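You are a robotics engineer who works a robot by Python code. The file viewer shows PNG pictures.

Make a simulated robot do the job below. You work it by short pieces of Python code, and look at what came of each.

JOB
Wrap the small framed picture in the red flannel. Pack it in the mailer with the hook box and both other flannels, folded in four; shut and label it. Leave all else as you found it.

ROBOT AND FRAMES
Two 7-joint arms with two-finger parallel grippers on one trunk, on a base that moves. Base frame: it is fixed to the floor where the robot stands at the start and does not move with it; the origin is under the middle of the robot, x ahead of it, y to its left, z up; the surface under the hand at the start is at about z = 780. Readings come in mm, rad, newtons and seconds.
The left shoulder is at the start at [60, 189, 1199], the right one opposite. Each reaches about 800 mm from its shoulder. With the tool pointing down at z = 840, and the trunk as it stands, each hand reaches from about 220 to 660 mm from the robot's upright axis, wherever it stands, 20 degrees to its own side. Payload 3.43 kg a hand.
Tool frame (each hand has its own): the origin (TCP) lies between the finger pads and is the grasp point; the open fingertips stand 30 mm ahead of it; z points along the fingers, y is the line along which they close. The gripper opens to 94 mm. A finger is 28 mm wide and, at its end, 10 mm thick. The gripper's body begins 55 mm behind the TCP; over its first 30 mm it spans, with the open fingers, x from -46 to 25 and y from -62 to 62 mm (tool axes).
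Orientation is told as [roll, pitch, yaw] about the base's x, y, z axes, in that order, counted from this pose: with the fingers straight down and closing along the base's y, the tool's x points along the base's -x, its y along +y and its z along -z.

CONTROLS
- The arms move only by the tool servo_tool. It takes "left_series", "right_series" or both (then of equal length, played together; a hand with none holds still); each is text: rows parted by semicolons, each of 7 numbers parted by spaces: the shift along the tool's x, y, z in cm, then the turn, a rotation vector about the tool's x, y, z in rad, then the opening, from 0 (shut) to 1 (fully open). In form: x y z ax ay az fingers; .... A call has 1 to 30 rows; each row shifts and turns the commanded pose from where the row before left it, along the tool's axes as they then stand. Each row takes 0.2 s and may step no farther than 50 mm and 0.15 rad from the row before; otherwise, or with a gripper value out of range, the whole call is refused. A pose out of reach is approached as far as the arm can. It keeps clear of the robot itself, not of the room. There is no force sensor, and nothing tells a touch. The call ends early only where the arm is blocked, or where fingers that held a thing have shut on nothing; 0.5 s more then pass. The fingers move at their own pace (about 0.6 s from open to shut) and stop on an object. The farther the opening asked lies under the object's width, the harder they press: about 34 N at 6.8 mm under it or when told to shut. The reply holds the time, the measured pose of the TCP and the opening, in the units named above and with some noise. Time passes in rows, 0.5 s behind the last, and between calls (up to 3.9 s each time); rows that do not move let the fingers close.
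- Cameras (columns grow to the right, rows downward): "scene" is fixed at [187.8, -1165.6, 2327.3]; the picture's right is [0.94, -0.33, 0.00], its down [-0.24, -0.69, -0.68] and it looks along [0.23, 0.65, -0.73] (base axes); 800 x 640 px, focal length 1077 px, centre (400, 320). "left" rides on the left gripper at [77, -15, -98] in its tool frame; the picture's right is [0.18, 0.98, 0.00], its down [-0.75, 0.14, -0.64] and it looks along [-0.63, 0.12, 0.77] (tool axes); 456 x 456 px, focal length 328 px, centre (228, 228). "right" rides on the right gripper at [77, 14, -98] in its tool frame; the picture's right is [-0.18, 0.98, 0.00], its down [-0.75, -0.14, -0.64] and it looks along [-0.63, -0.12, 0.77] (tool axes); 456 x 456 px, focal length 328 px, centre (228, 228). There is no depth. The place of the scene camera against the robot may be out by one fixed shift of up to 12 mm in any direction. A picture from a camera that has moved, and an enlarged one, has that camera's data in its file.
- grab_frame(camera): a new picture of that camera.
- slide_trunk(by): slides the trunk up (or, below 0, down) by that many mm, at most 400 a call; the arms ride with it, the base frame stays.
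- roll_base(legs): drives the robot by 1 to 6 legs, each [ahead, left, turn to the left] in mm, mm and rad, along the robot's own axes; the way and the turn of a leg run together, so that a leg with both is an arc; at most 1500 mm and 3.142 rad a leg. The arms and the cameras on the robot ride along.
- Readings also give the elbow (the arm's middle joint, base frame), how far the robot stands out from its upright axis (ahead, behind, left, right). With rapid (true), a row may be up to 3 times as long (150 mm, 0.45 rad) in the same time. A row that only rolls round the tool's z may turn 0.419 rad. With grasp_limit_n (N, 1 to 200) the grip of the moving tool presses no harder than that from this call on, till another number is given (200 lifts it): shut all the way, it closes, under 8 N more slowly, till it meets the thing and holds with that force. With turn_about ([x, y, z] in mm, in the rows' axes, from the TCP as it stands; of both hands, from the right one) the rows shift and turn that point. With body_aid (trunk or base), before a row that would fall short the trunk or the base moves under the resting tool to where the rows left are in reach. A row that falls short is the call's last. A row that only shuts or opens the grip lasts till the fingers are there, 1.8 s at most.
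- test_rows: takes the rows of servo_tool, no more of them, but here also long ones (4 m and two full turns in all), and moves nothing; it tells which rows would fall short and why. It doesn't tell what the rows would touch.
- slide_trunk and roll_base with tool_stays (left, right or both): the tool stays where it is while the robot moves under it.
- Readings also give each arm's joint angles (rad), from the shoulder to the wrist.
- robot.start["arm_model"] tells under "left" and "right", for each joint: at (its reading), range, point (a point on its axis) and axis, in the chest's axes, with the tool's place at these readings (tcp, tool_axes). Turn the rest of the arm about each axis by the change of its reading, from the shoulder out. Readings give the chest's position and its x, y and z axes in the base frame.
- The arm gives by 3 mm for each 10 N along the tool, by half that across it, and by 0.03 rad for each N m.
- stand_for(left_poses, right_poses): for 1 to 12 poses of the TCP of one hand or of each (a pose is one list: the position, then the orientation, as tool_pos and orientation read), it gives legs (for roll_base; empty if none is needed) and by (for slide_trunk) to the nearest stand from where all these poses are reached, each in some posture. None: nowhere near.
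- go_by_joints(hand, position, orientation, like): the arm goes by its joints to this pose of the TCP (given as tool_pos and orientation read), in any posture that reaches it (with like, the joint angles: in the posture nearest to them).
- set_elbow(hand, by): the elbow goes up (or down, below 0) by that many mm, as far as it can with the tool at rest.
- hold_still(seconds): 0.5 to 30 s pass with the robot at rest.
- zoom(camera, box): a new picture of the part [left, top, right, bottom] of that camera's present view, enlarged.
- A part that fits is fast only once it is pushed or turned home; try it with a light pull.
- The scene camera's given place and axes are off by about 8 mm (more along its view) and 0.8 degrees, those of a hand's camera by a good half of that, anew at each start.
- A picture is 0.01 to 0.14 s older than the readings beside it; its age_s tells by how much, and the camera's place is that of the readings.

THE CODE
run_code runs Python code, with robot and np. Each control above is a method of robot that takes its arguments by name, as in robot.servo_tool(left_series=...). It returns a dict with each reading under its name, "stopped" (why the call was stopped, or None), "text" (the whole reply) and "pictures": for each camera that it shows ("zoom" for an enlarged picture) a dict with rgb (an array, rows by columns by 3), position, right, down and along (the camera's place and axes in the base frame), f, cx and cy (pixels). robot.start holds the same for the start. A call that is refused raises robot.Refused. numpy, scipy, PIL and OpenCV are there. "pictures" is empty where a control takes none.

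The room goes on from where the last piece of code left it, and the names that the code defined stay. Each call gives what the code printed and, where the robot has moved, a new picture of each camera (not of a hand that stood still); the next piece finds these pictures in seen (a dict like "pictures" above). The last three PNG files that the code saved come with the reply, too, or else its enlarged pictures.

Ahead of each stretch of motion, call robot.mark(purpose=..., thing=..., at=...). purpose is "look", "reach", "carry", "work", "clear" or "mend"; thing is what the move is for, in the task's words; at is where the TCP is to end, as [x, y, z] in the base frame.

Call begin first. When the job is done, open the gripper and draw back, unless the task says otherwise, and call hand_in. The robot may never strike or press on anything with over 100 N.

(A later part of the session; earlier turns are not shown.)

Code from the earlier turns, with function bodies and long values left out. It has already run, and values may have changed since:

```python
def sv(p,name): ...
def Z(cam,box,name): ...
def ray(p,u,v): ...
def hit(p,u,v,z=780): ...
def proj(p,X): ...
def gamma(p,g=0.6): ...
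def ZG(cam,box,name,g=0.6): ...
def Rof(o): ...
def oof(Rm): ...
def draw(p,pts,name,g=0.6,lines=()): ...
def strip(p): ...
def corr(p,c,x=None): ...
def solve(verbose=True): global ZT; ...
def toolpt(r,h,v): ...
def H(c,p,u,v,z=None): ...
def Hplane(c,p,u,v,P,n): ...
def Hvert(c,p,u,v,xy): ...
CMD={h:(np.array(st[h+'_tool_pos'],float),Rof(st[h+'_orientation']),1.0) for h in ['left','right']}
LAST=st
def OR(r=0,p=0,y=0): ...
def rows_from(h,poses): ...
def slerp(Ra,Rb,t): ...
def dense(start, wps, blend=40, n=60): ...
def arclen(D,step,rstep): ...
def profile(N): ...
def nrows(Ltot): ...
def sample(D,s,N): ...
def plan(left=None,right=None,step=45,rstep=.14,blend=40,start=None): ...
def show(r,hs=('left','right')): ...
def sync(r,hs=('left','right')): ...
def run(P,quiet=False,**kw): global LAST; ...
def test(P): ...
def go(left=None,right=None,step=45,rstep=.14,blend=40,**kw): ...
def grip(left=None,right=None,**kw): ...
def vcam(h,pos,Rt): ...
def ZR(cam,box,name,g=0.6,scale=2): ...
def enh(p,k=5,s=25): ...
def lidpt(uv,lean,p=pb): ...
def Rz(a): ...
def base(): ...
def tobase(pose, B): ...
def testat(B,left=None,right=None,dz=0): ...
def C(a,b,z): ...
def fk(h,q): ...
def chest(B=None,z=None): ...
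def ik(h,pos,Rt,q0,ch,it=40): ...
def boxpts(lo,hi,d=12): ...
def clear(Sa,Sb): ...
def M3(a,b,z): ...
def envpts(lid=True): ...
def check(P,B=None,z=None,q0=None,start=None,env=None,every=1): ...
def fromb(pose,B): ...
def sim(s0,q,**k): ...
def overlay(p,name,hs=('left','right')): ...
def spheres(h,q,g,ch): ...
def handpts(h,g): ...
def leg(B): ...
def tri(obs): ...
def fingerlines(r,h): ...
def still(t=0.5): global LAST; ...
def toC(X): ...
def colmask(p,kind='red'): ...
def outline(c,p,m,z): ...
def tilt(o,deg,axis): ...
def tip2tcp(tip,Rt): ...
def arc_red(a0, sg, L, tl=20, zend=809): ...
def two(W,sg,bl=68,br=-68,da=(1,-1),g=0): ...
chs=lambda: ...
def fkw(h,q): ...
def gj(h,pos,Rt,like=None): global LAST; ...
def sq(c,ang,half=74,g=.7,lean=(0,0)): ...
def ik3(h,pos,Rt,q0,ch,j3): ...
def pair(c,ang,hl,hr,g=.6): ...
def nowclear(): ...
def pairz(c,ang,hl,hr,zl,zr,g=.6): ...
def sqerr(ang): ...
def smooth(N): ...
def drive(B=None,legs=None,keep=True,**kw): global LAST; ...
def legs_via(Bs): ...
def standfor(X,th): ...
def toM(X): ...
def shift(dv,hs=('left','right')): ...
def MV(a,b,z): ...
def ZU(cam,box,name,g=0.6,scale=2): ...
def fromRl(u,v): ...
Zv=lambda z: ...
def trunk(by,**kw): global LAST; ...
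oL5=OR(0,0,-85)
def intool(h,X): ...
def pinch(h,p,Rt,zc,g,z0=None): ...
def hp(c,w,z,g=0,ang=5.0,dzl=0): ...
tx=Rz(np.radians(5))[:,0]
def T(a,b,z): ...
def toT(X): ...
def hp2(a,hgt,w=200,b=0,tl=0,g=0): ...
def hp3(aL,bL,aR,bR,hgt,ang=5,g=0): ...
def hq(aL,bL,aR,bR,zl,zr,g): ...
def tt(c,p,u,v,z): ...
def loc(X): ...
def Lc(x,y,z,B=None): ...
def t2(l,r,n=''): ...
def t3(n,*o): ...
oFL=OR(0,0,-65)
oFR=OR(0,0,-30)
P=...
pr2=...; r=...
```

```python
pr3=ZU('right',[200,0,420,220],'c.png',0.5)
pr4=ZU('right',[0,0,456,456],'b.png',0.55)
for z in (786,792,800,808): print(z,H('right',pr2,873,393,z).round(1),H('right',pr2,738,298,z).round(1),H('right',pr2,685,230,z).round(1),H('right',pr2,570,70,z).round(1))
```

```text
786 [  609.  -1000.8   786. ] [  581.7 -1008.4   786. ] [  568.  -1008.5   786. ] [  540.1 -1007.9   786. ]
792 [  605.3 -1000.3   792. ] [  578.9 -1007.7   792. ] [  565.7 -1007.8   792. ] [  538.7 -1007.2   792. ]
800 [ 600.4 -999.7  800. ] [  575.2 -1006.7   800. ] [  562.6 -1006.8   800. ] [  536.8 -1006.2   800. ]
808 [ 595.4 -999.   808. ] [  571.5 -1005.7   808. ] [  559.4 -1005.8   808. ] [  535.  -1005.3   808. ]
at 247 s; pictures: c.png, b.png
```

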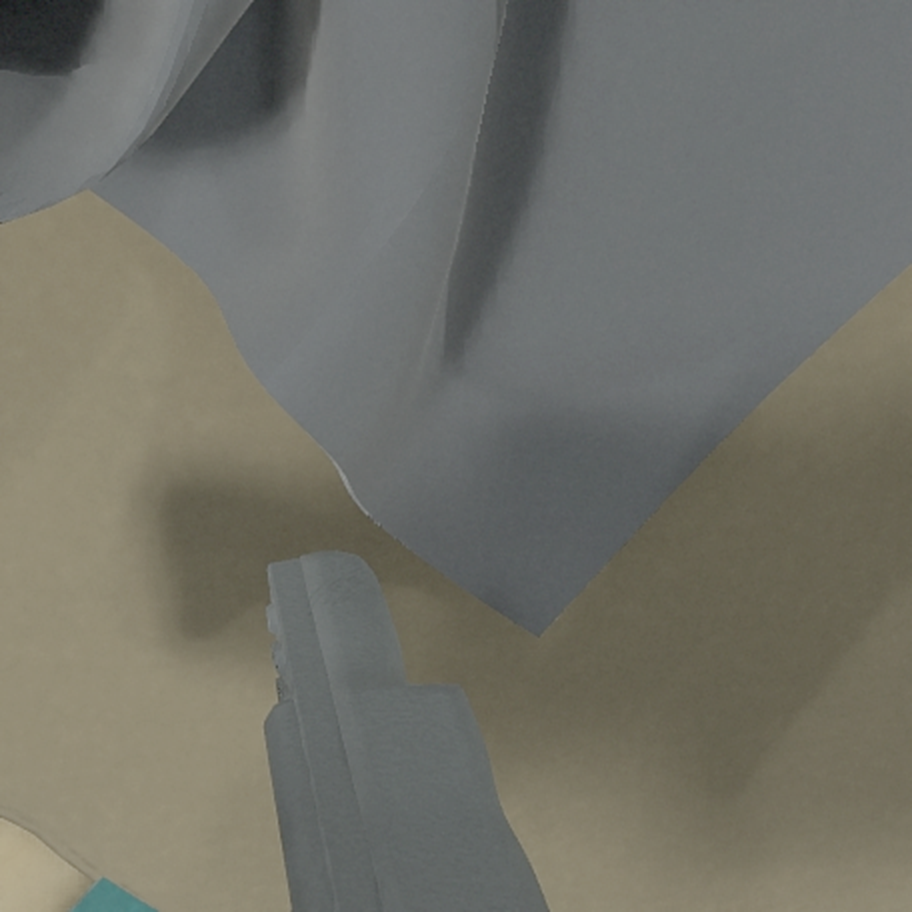

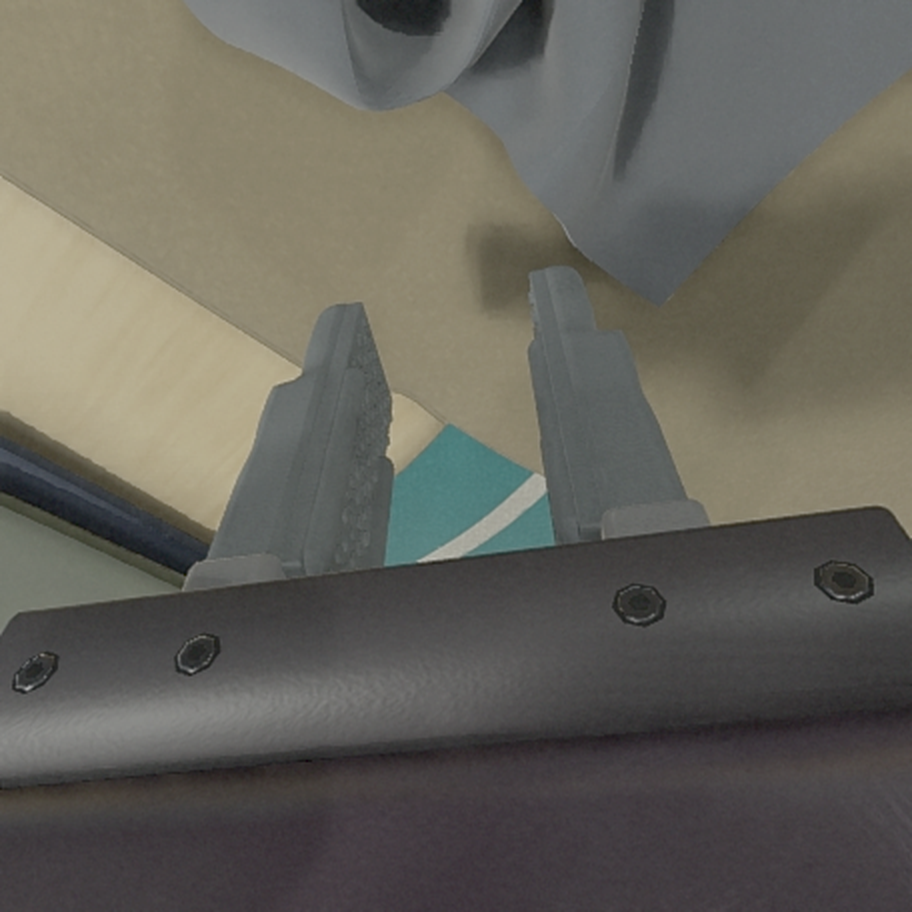

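```python
tip=H('right',pr3,540,636,787); e1=H('right',pr3,760,402,787); e1b=H('right',pr3,910,267,788); e2=H('right',pr3,385,528,787); e2b=H('right',pr3,275,395,788)
print(tip,e1,e1b,e2,e2b,'ridge',H('right',pr3,440,340,792),H('right',pr3,500,20,797))
uf=(e1-tip)*[1,1,0]; uf/=np.linalg.norm(uf); ur=np.array([-uf[1],uf[0],0]); print(np.degrees(np.arctan2(uf[1],uf[0])),ur)
pc=(tip+28*uf+17*ur)*[1,1,0]; yaw=np.degrees(np.arctan2(uf[1],uf[0]))-90; oFR=OR(0,0,yaw); print(pc,yaw)
tipL=CMD['left'][0]+CMD['left'][1][:,2]*30
RL=tilt(oL5,-15,tx)
P=plan(left=[(tip2tcp(tipL,RL),RL,0)],right=[(pc+Zv(848),oFR,.32),(pc+Zv(830),oFR,.32)],step=25,blend=8)
check(P); test(P); print(P['left'][-1][0])
```

```text
[  608.6 -1000.5   787. ] [ 597.5 -962.4  787. ] [ 593.5 -942.1  788. ] [  580.2 -1008.5   787. ] [  555.7 -1009.2   788. ] ridge [ 562.2 -989.6  792. ] [ 537.3 -967.9  797. ]
106.18789252137043 [-1.  -0.3  0. ]
[ 584.4 -978.3    0. ] 16.18789252137043
8 rows {'arms': (54, 6, 'body', 'body'), 'envleft': (261, 7, 'cam', 'lid'), 'lowleft': (898, 7, 'body'), 'envright': (456, 7, 'wrist', 'lid'), 'lowright': (885, 7, 'body')}
8 rows: every row is in reach
[ 556.3 -847.3  851. ]
at 247 s; pictures: scene
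```

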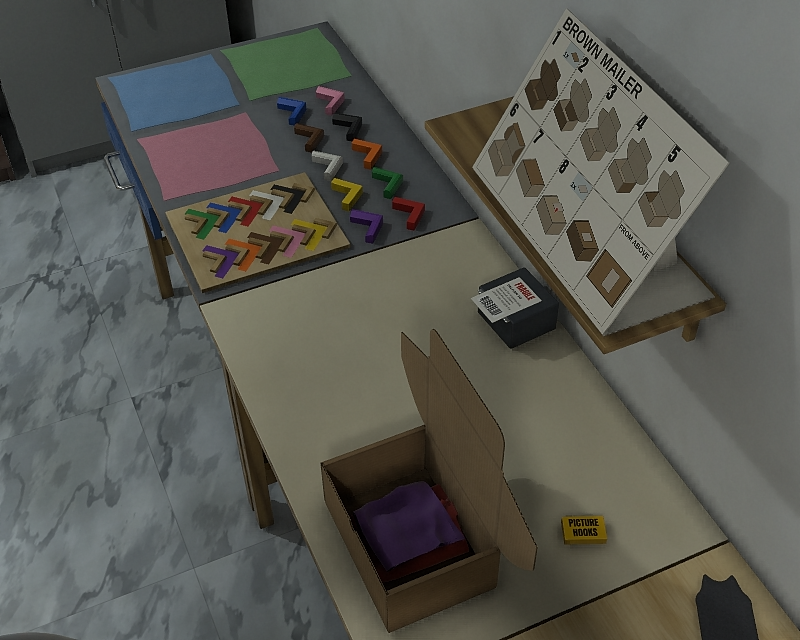

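```python
P2=plan(right=[(pc+Zv(848),oFR,.32),(pc+Zv(826),oFR,.32)],step=25,blend=8)
check(P2)
P=plan(left=[(tip2tcp(tipL,tilt(oL5,-10,tx)),tilt(oL5,-10,tx),0)],right=[(pc+Zv(848),oFR,.32),(pc+Zv(826),oFR,.32)],step=25,blend=8)
check(P)
robot.mark(purpose='reach',thing='grey flannel (far right corner)',at=(pc+Zv(817)).tolist())
r=run(P)
pr3=ZU('right',[110,50,350,290],'c.png',0.5)
```

```text
8 rows {'arms': (28, 6, 'wrist', 'wrist'), 'envright': (456, 7, 'wrist', 'lid'), 'lowright': (881, 7, 'body')}
8 rows {'arms': (46, 6, 'body', 'body'), 'envleft': (269, 7, 'cam', 'lid'), 'lowleft': (901, 7, 'body'), 'envright': (456, 7, 'wrist', 'lid'), 'lowright': (881, 7, 'body')}
left [ 557.2 -851.6  851.7] [ -0.1  -9.8 -84.9] w 2.7 err [ 0.7 -1.8  0.2] j [-0.47, 0.89, 0.82, 1.0, 0.43, 0.38, -1.5]
right [ 583.9 -979.2  825.6] [-0.1  0.  16. ] w 31.9 err [-0.5 -0.9 -0.4] j [-0.06, 1.05, 0.52, 1.35, -0.01, 0.22, -0.11]
t 249.4 stopped None base [121.4, -863.7, 0.102] chest z 1244.6
at 249 s; pictures: scene, right, left, c.png
```

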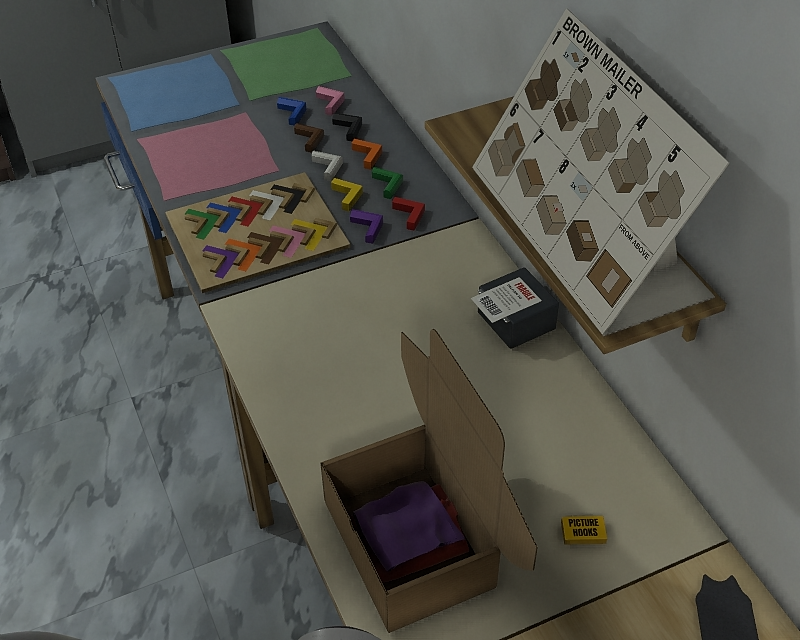

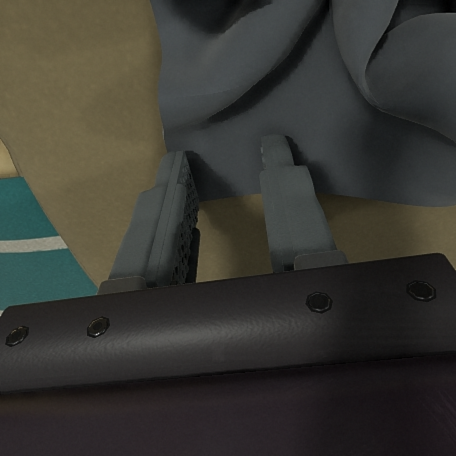

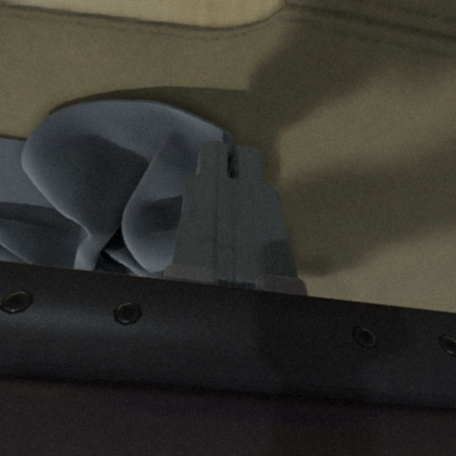

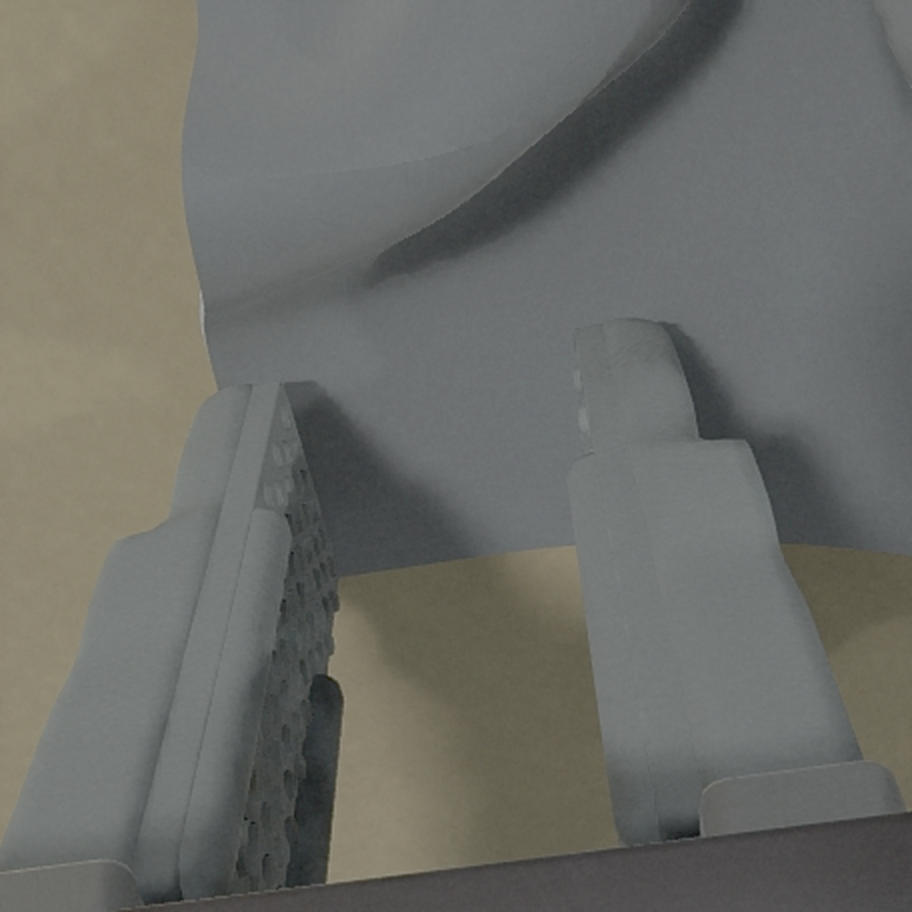

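```python
t3('wrinkle end',('right',pr2,(790,146)),('right',pr3,(372,277)))
t3('edge glint',('right',pr2,(692,243)),('right',pr3,(203,312)))
t3('teal corner',('right',pr4,(450,425)),('right',seen['right'],(23,177)))
for z in (787,792,796): print(z,[intool('right',H('right',pr3,u,v,z)).round(1) for u,v in ((218,385),(203,312),(340,577),(575,546),(800,543))])
pr5=ZU('right',[220,100,360,240],'c.png',0.45)
```

```text
wrinkle end [ 602.5 -992.1  696.6] [0.8, 0.8]
edge glint [  566.4 -1007.1   796.4] [0.5, 0.5]
teal corner [  606.2 -1082.2   778.3] [0.1, 0.1]
787 [array([ 11.2, -25.4,  38.7]), array([ 20.4, -24.3,  38.6]), array([-18.9, -17.7,  38.6]), array([-19.6,  14. ,  38.6]), array([-24.5,  43.2,  38.5])]
792 [array([ 13.5, -23.9,  33.6]), array([ 22.3, -22.9,  33.6]), array([-15.5, -16.5,  33.6]), array([-16.2,  14. ,  33.6]), array([-20.9,  42.1,  33.5])]
796 [array([ 15.4, -22.8,  29.6]), array([ 23.9, -21.8,  29.6]), array([-12.7, -15.6,  29.6]), array([-13.5,  14. ,  29.6]), array([-18. ,  41.3,  29.5])]
at 249 s; pictures: c.png
```

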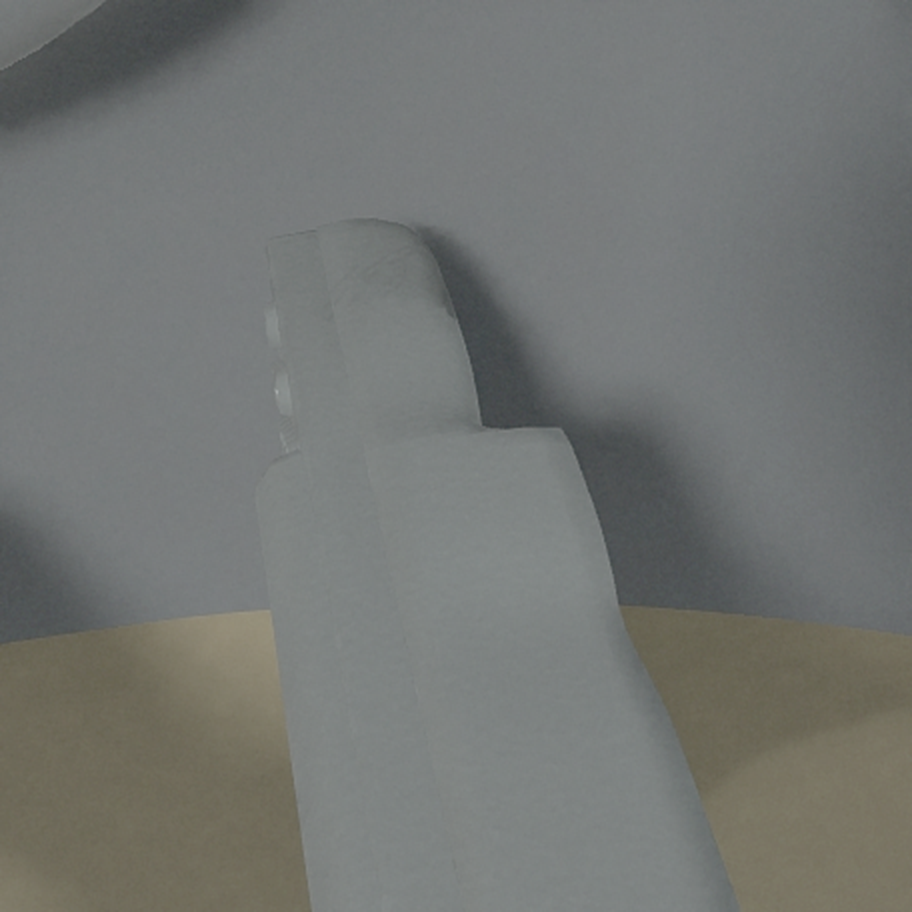

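```python
pc2=(np.array(LAST['right_tool_pos'])+oFR@[4,5,0])*[1,1,0]
r=run({'right':[(pc2+Zv(824),oFR,.32),(pc2+Zv(819),oFR,.32),(pc2+Zv(816),oFR,.32)]})
pr3=ZU('right',[110,50,350,290],'c.png',0.5)
```

```text
right [ 578.4 -976.1  816.9] [-0.1  0.  16. ] w 29.2 err [-0.3 -0.6  0.9] j [-0.08, 1.07, 0.53, 1.34, -0.01, 0.2, -0.1]
t 250.5 stopped None base [121.4, -863.7, 0.102] chest z 1244.8
at 251 s; pictures: scene, right, c.png
```

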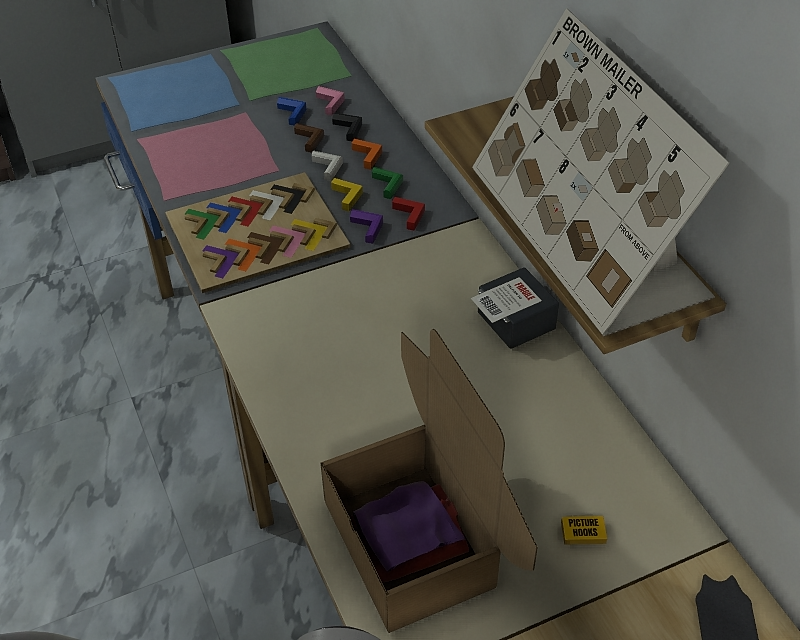

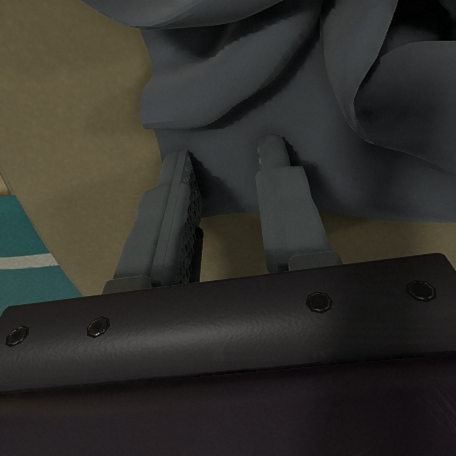

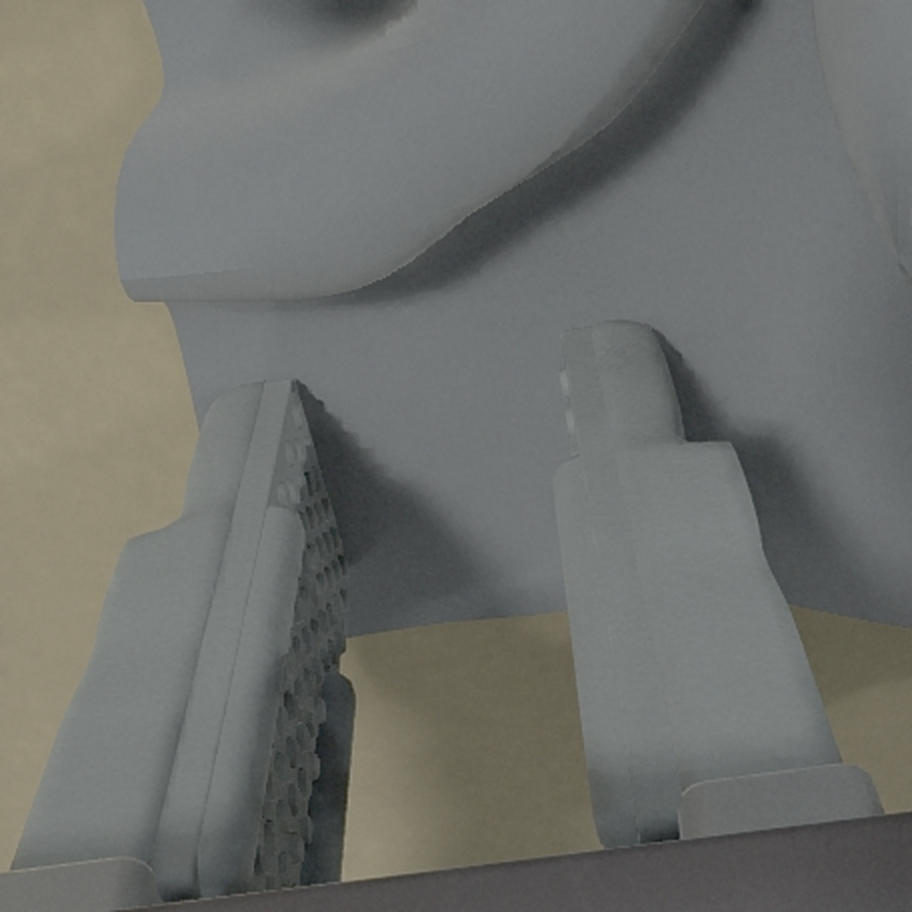

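```python
r=grip(right=0)
pr3=ZU('right',[110,50,350,290],'c.png',0.5)
```

```text
right [ 578.7 -976.   816.8] [ 0.   0.1 16.1] w 0.0 err [ 0.  -0.5  0.8] j [-0.08, 1.07, 0.53, 1.34, -0.01, 0.2, -0.1]
t 255.7 stopped None base [121.4, -863.7, 0.102] chest z 1244.7
at 256 s; pictures: scene, right, c.png
```

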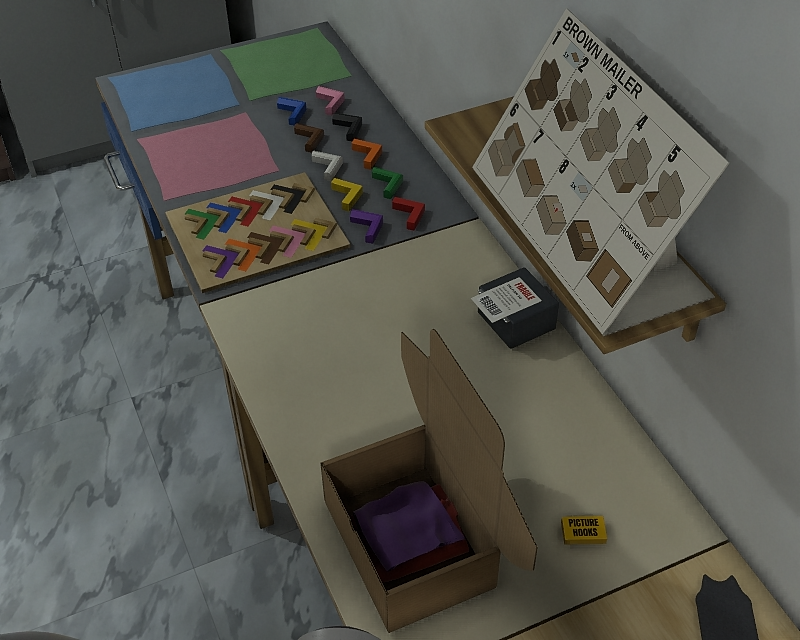

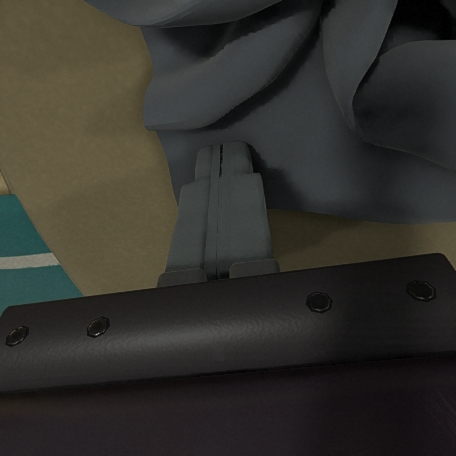

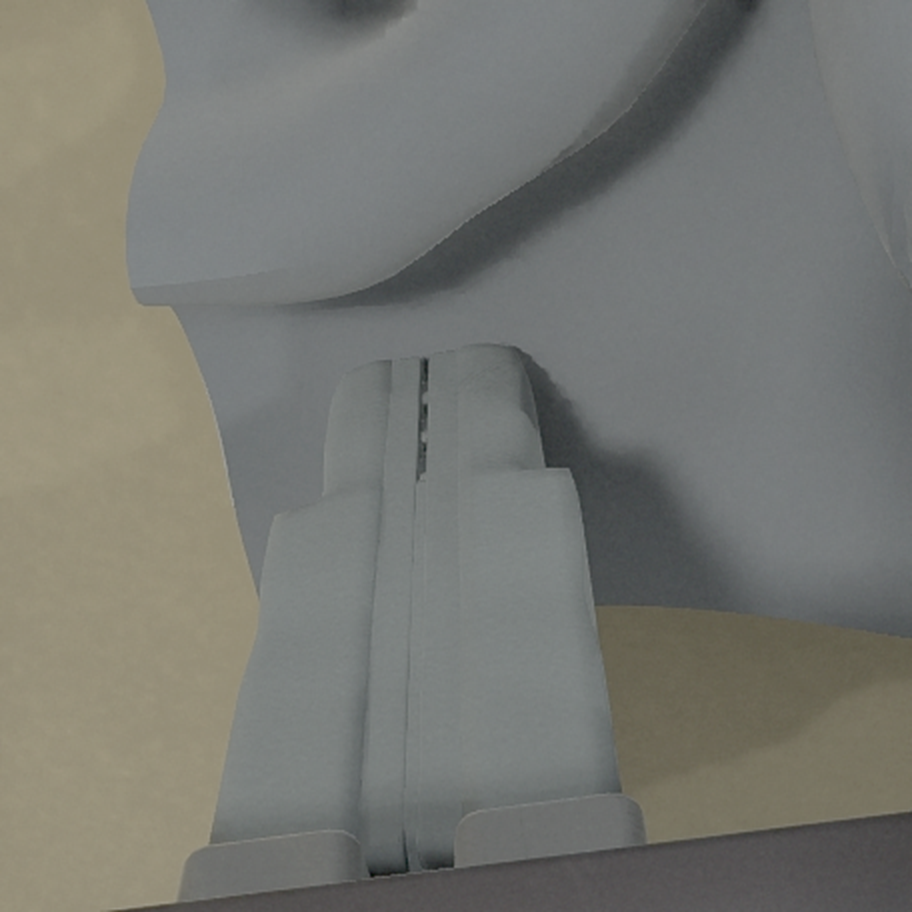

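```python
robot.mark(purpose='mend',thing='grey flannel (missed pinch)',at=(pc2+Zv(812)).tolist())
r=run({'right':[(pc2+Zv(816),oFR,.32),(pc2+Zv(812.5),oFR,.32)]})
pr3=ZU('right',[110,50,350,290],'c.png',0.5)
```

```text
right [ 578.8 -975.8  816.3] [ 0.   0.  16.2] w 29.5 err [ 0.1 -0.3  3.8] j [-0.07, 1.08, 0.53, 1.34, -0.0, 0.2, -0.11]
t 256.8 stopped None base [121.4, -863.7, 0.102] chest z 1244.9
at 257 s; pictures: scene, right, c.png
```

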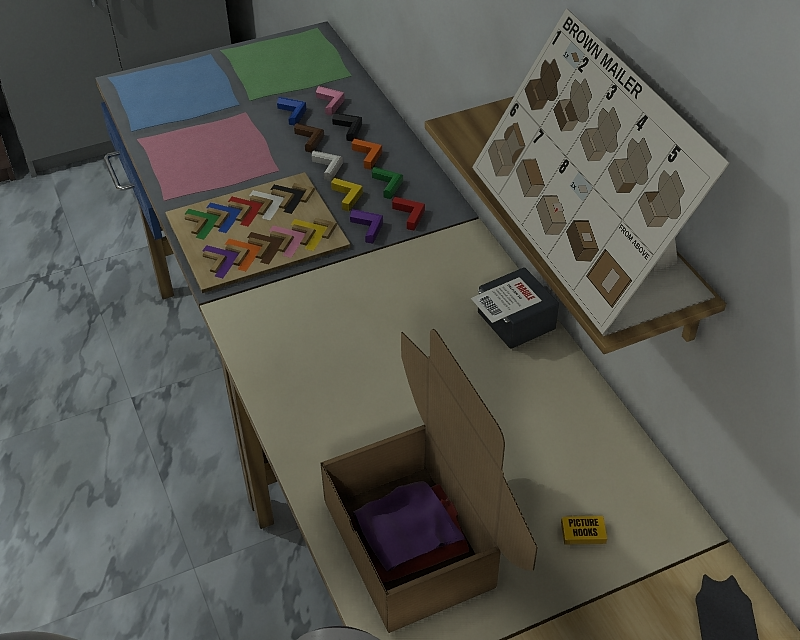

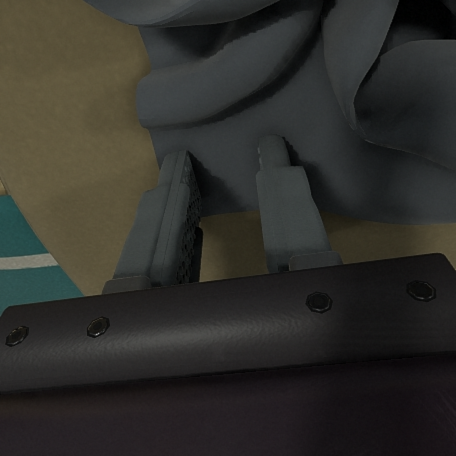

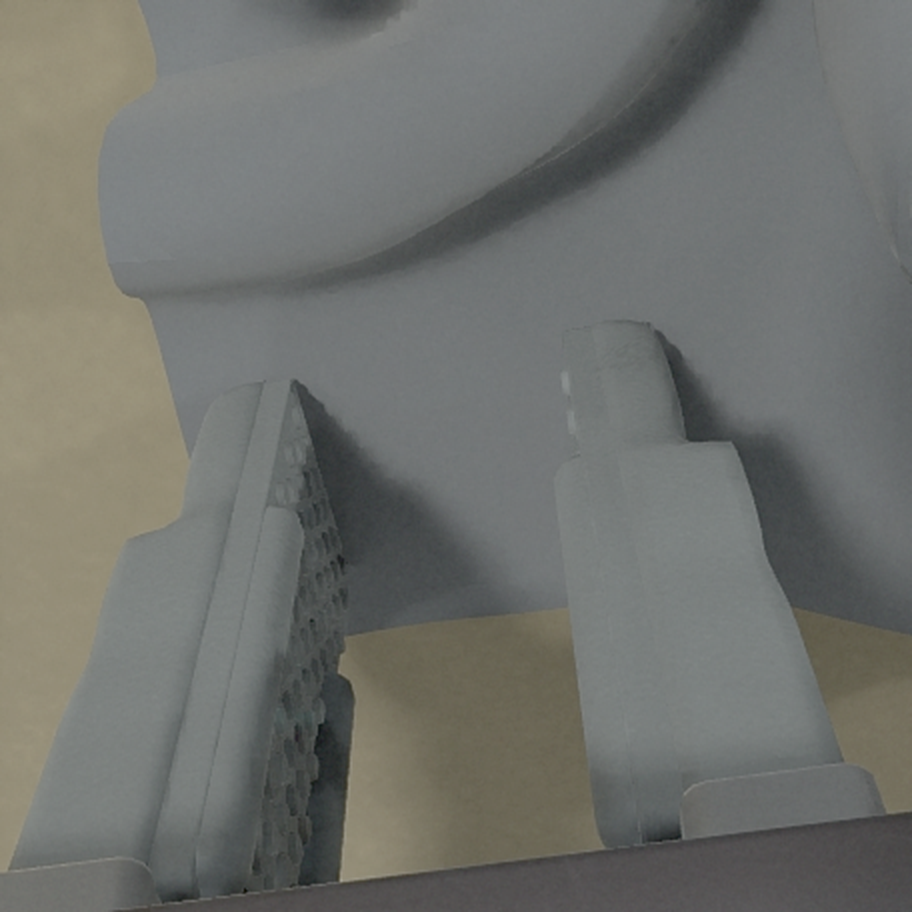

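```python
r=run({'right':[(pc2+Zv(814.1),oFR,.32),(pc2+Zv(814.1),oFR,0)]})
pr3=ZU('right',[110,50,350,290],'c.png',0.5)
```

```text
right [ 578.6 -976.1  816.5] [ 0.  -0.1 16.3] w 1.3 err [-0.1 -0.6  2.4] j [-0.07, 1.07, 0.54, 1.34, -0.0, 0.19, -0.11]
t 262.1 stopped None base [121.4, -863.7, 0.102] chest z 1244.9
at 262 s; pictures: scene, right, c.png
```

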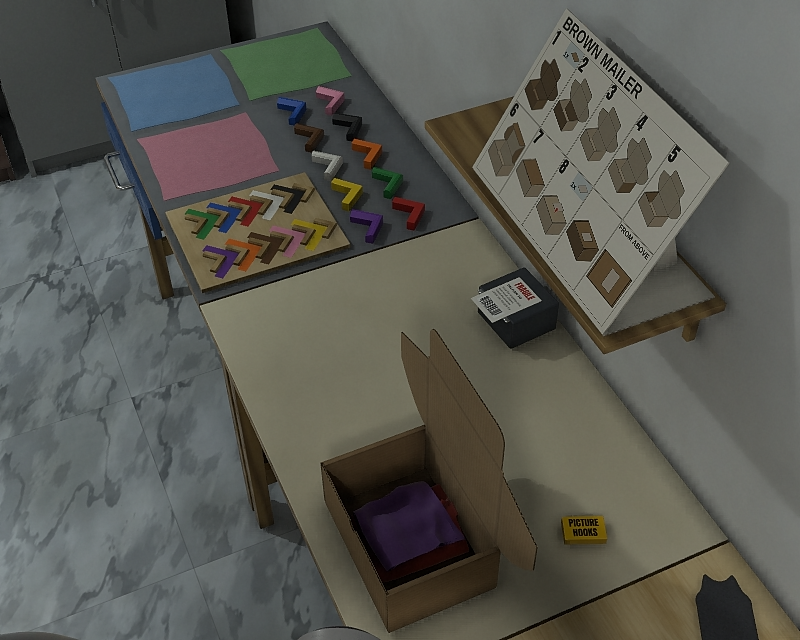

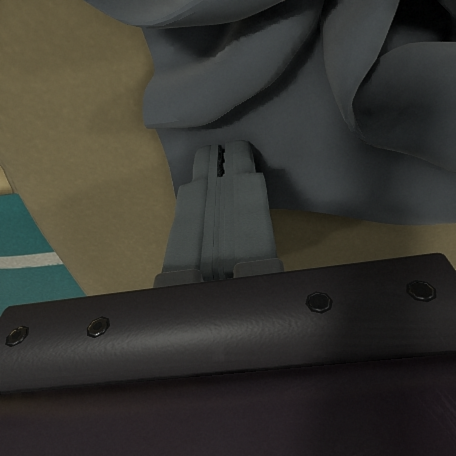

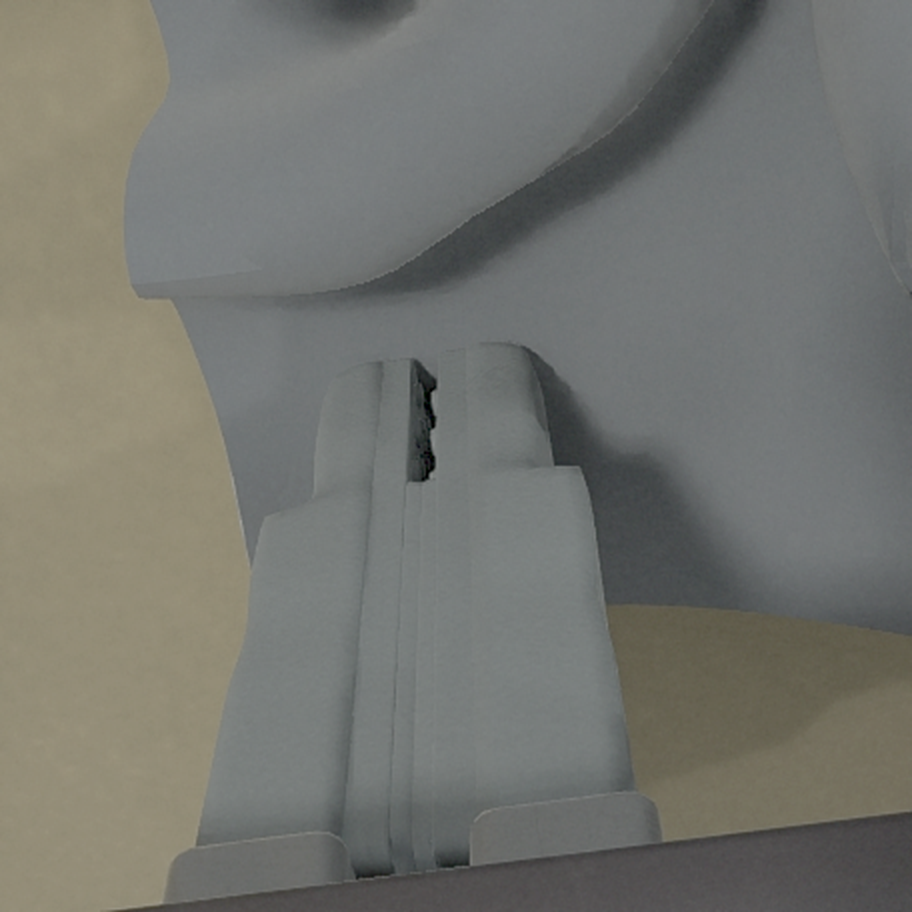

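```python
for z in (782,820,860): print(z,[H('right',pr4,u,v,z).round() for u,v in ((0,440),(200,560),(0,600))])
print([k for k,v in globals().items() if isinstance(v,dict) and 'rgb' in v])
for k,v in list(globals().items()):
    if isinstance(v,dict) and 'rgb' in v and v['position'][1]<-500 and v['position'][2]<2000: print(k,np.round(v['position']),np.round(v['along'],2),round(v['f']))
```

```text
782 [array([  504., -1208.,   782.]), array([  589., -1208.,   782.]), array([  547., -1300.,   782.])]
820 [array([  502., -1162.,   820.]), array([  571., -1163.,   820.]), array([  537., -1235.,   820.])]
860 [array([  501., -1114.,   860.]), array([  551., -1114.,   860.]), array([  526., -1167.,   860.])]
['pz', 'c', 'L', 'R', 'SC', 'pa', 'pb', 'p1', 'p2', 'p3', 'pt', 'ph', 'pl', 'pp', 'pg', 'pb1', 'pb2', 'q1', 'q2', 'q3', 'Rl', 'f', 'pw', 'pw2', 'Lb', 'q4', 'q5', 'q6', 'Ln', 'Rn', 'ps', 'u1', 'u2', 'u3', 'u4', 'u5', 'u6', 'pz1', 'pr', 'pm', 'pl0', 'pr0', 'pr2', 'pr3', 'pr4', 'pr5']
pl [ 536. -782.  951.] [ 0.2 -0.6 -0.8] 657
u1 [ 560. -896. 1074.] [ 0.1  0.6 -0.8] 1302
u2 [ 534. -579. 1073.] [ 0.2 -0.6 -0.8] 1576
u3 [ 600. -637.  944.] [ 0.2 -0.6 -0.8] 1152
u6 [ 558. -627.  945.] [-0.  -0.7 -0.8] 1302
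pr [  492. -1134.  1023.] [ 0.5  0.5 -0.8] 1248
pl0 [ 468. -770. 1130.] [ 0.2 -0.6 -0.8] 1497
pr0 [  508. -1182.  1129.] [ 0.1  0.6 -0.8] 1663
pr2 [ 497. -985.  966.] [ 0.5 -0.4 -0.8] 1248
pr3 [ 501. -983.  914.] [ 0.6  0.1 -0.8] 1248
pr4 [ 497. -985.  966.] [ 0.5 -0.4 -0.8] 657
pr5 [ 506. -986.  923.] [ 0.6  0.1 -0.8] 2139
at 262 s; pictures: none, as the robot has not moved
```

```python
ax=oFR@[-1,0,0]   # horizontal axis along the right edge, pointing ahead
R20=tilt(oFR,18,ax); print(R20[:,2])
P=plan(right=[(pc2+Zv(836),oFR,.28),(tip2tcp(pc2+oFR@[0,-25,0]+Zv(825),R20),R20,.28)],step=20,rstep=.1,blend=8)
check(P); test(P)
r=run(P)
pA=ZU('right',[130,40,390,300],'c.png',0.5)
```

```text
[-0.1  0.3 -1. ]
6 rows {'arms': (42, 0, 'body', 'body'), 'envright': (454, 0, 'wrist', 'lid'), 'lowright': (879, 0, 'body')}
6 rows: every row is in reach
right [  588.3 -1009.4   853.6] [18.  -0.4 16.4] w 26.4 err [ 0.1 -1.   0.1] j [0.17, 0.96, 0.64, 1.22, 0.64, 0.51, -0.95]
t 263.9 stopped None base [121.4, -863.7, 0.102] chest z 1244.8
at 264 s; pictures: scene, right, c.png
```

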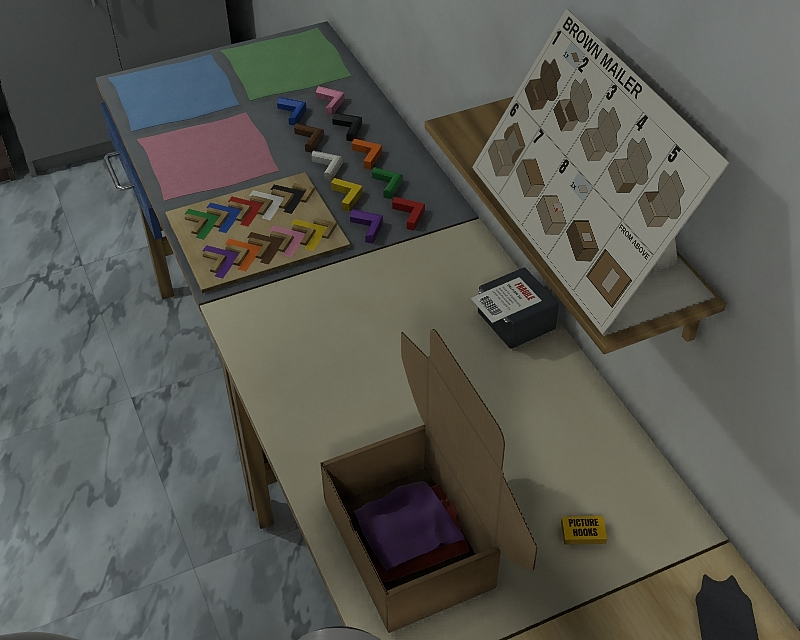

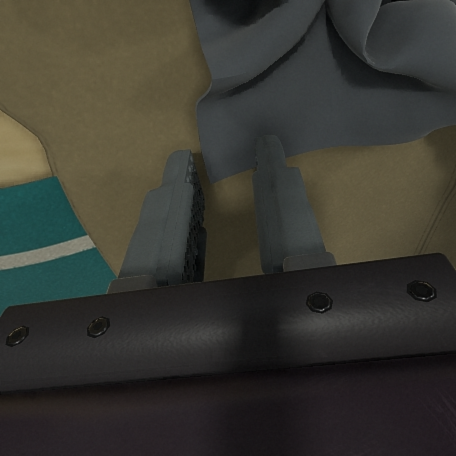

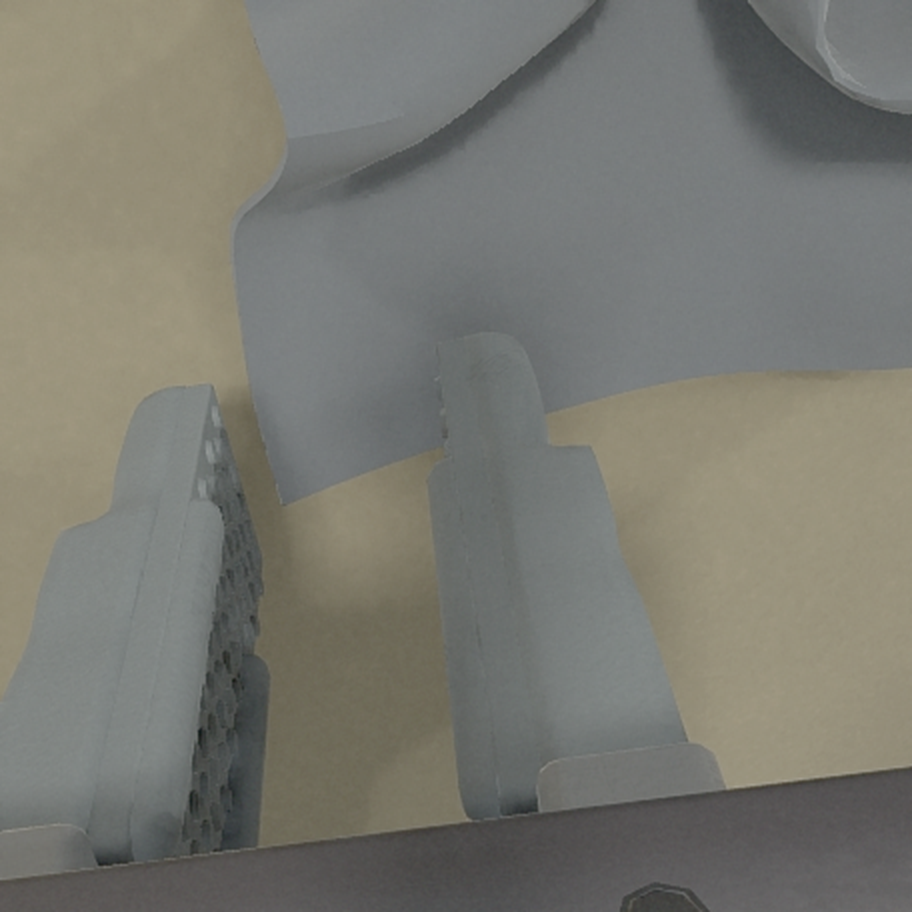

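```python
for z in (786,795,805): print(z,[H('right',pA,u,v,z).round(1) for u,v in ((283,505),(235,235),(545,412),(800,372))])
R35=tilt(oFR,36,ax); uy=oFR@[0,1,0]
def lowtip2tcp(p,Rt,w): return np.array(p)-Rt@[0,-w/2,30]     # inner edge of the -y finger's tip
c0=H('right',pA,283,505,795)
pre=c0*[1,1,0]-12*ax-22*uy+Zv(800)
P=plan(right=[(lowtip2tcp(pre,R35,26),R35,.28)],step=20,rstep=.1)
check(P); test(P); print(P['right'][-1][0])
```

```text
786 [array([ 612.6, -995.5,  786. ]), array([  568.3, -1005.4,   786. ]), array([ 598. , -949.5,  786. ]), array([ 592.6, -898.5,  786. ])]
795 [array([ 607.6, -998.3,  795. ]), array([  565.7, -1007.6,   795. ]), array([ 593.8, -954.8,  795. ]), array([ 588.7, -906.6,  795. ])]
805 [array([  602. , -1001.4,   805. ]), array([  562.8, -1010.1,   805. ]), array([ 589.1, -960.7,  805. ]), array([ 584.3, -915.5,  805. ])]
5 rows {'arms': (101, 0, 'body', 'body'), 'envright': (511, 0, 'body', 'lid'), 'lowright': (849, 4, 'body')}
5 rows: every row is in reach
[  604.1 -1029.6   831.9]
at 264 s; pictures: scene
```

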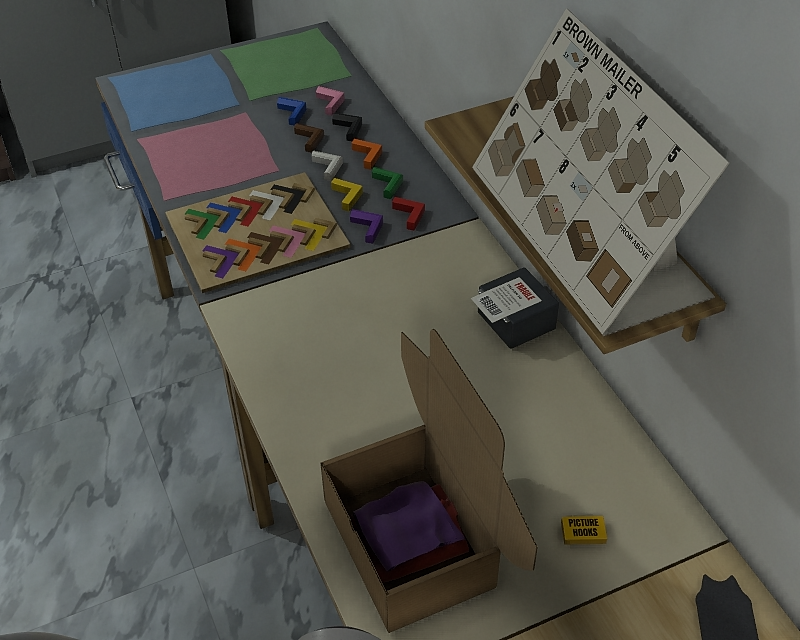

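```python
r=run(P)
pB=ZU('right',[130,40,390,300],'c.png',0.5)
```

```text
right [  603.5 -1030.6   831.6] [36.   0.2 16.5] w 26.4 err [-0.6 -1.  -0.3] j [0.33, 1.27, 0.49, 0.93, 0.69, 0.92, -1.08]
t 265.3 stopped None base [121.4, -863.7, 0.102] chest z 1244.6
at 265 s; pictures: scene, right, c.png
```

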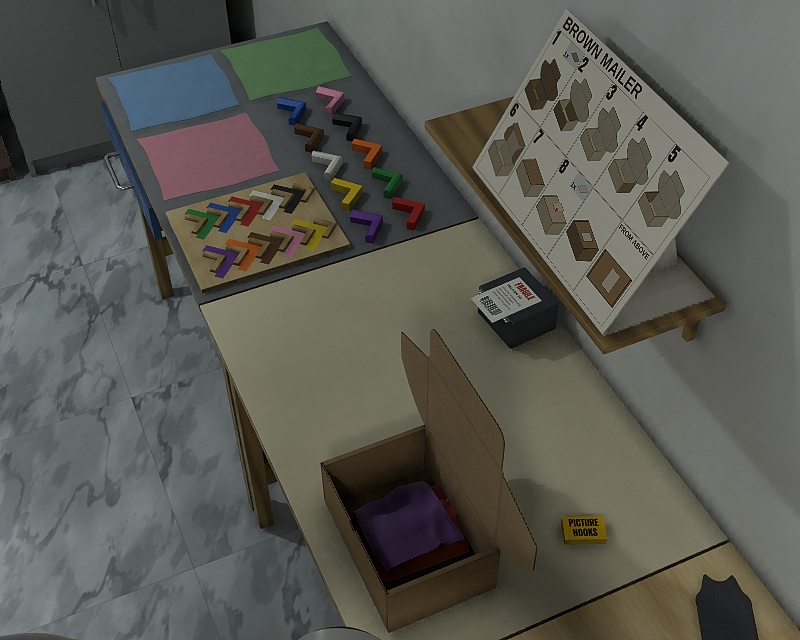

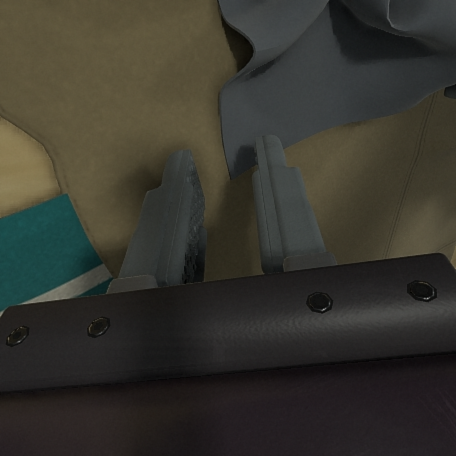

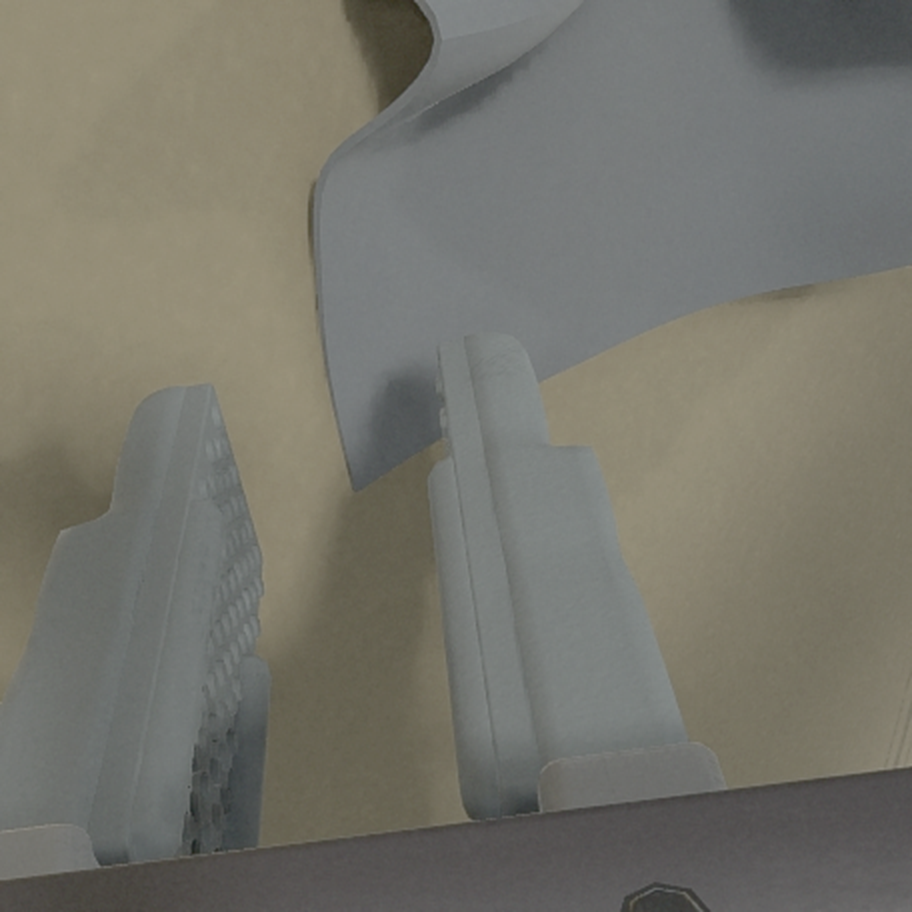

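```python
t3('tip',('right',pA,(283,505)),('right',pB,(356,491)))
t3('bend',('right',pA,(238,222)),('right',pB,(322,172)))
t3('ridge',('right',pA,(288,140)),('right',pB,(438,42)))
t3('far edge shadow',('right',pA,(815,375)),('right',pB,(790,293)))
t3('teal',('right',seen['right'],(66,194)),('right',pr4,(450,425)))
pB2=ZU('right',[200,70,290,190],'c.png',0.5)
```

```text
tip [ 612.2 -995.8  787. ] [0.2, 0.2]
bend [  565.9 -1005.7   789.1] [0.3, 0.3]
ridge [  550.3 -1005.4   810. ] [0.0, 0.0]
far edge shadow [ 591.6 -897.8  789. ] [0.4, 0.4]
teal [  601.5 -1077.4   787.7] [0.6, 0.6]
at 265 s; pictures: c.png
```

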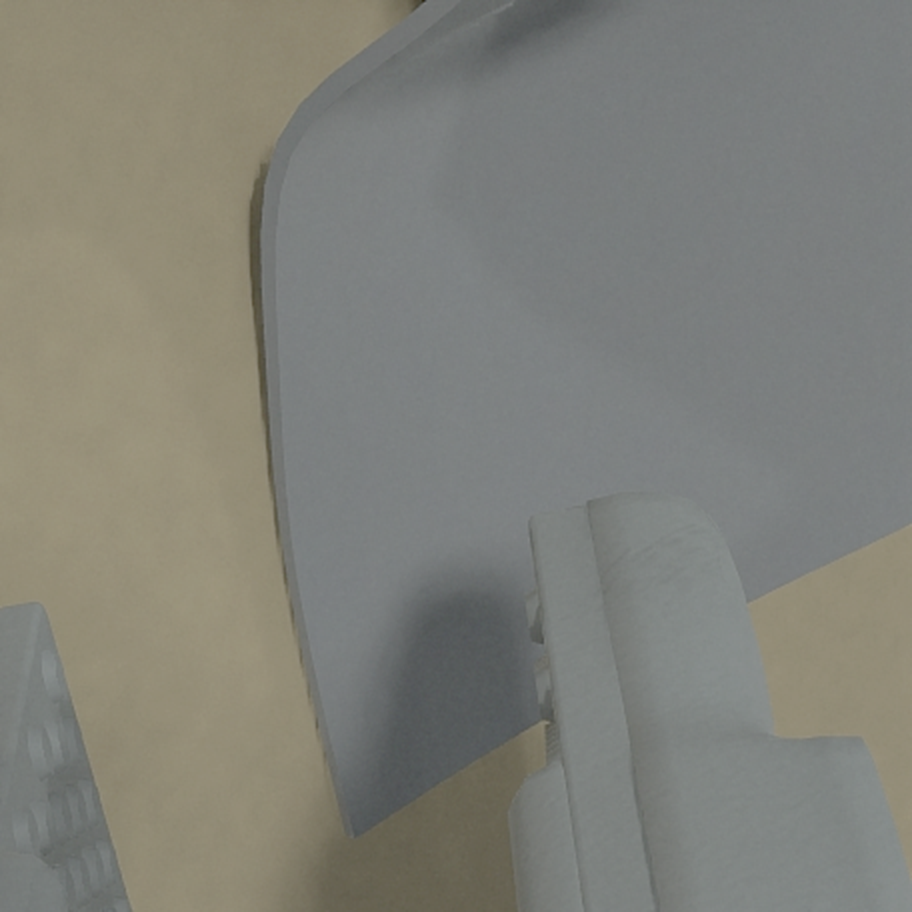

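```python
tipc=np.array([612.2,-995.8,0]); print((np.array([565.9,-1005.7,0])-tipc)@uy)
pc3=tipc+29*uy-18*ax+[0,0.5,0]
P=plan(right=[(pc3+Zv(836),oFR,.385),(pc3+Zv(822),oFR,.385)],step=20,rstep=.14,blend=6)
P['right']+=[(pc3+Zv(816),oFR,.385),(pc3+Zv(813.1),oFR,.385),(pc3+Zv(813.1),oFR,.385),(pc3+Zv(813.1),oFR,.2)]
check(P)
print([ (toolp:=(q[0]+q[1]@[0,-18,30])).round().tolist() for q in P['right']])
r=run(P)
pr3=ZU('right',[110,50,350,290],'c.png',0.5)
```

```text
3.4004015709896533
11 rows {'arms': (41, 5, 'body', 'body'), 'envright': (450, 10, 'wrist', 'lid'), 'lowright': (855, 0, 'body')}
[[602.0, -1023.0, 797.0], [600.0, -1016.0, 798.0], [598.0, -1008.0, 800.0], [595.0, -1001.0, 802.0], [593.0, -993.0, 805.0], [592.0, -990.0, 799.0], [592.0, -990.0, 792.0], [592.0, -990.0, 786.0], [592.0, -990.0, 783.0], [592.0, -990.0, 783.0], [592.0, -990.0, 783.0]]
right [ 587.6 -972.6  816.4] [ 0.1 -0.1 16.5] w 18.8 err [ 0.8 -0.1  3.3] j [-0.08, 1.1, 0.5, 1.31, 0.01, 0.22, -0.12]
t 267.8 stopped None base [121.4, -863.7, 0.102] chest z 1244.8
at 268 s; pictures: scene, right, c.png
```

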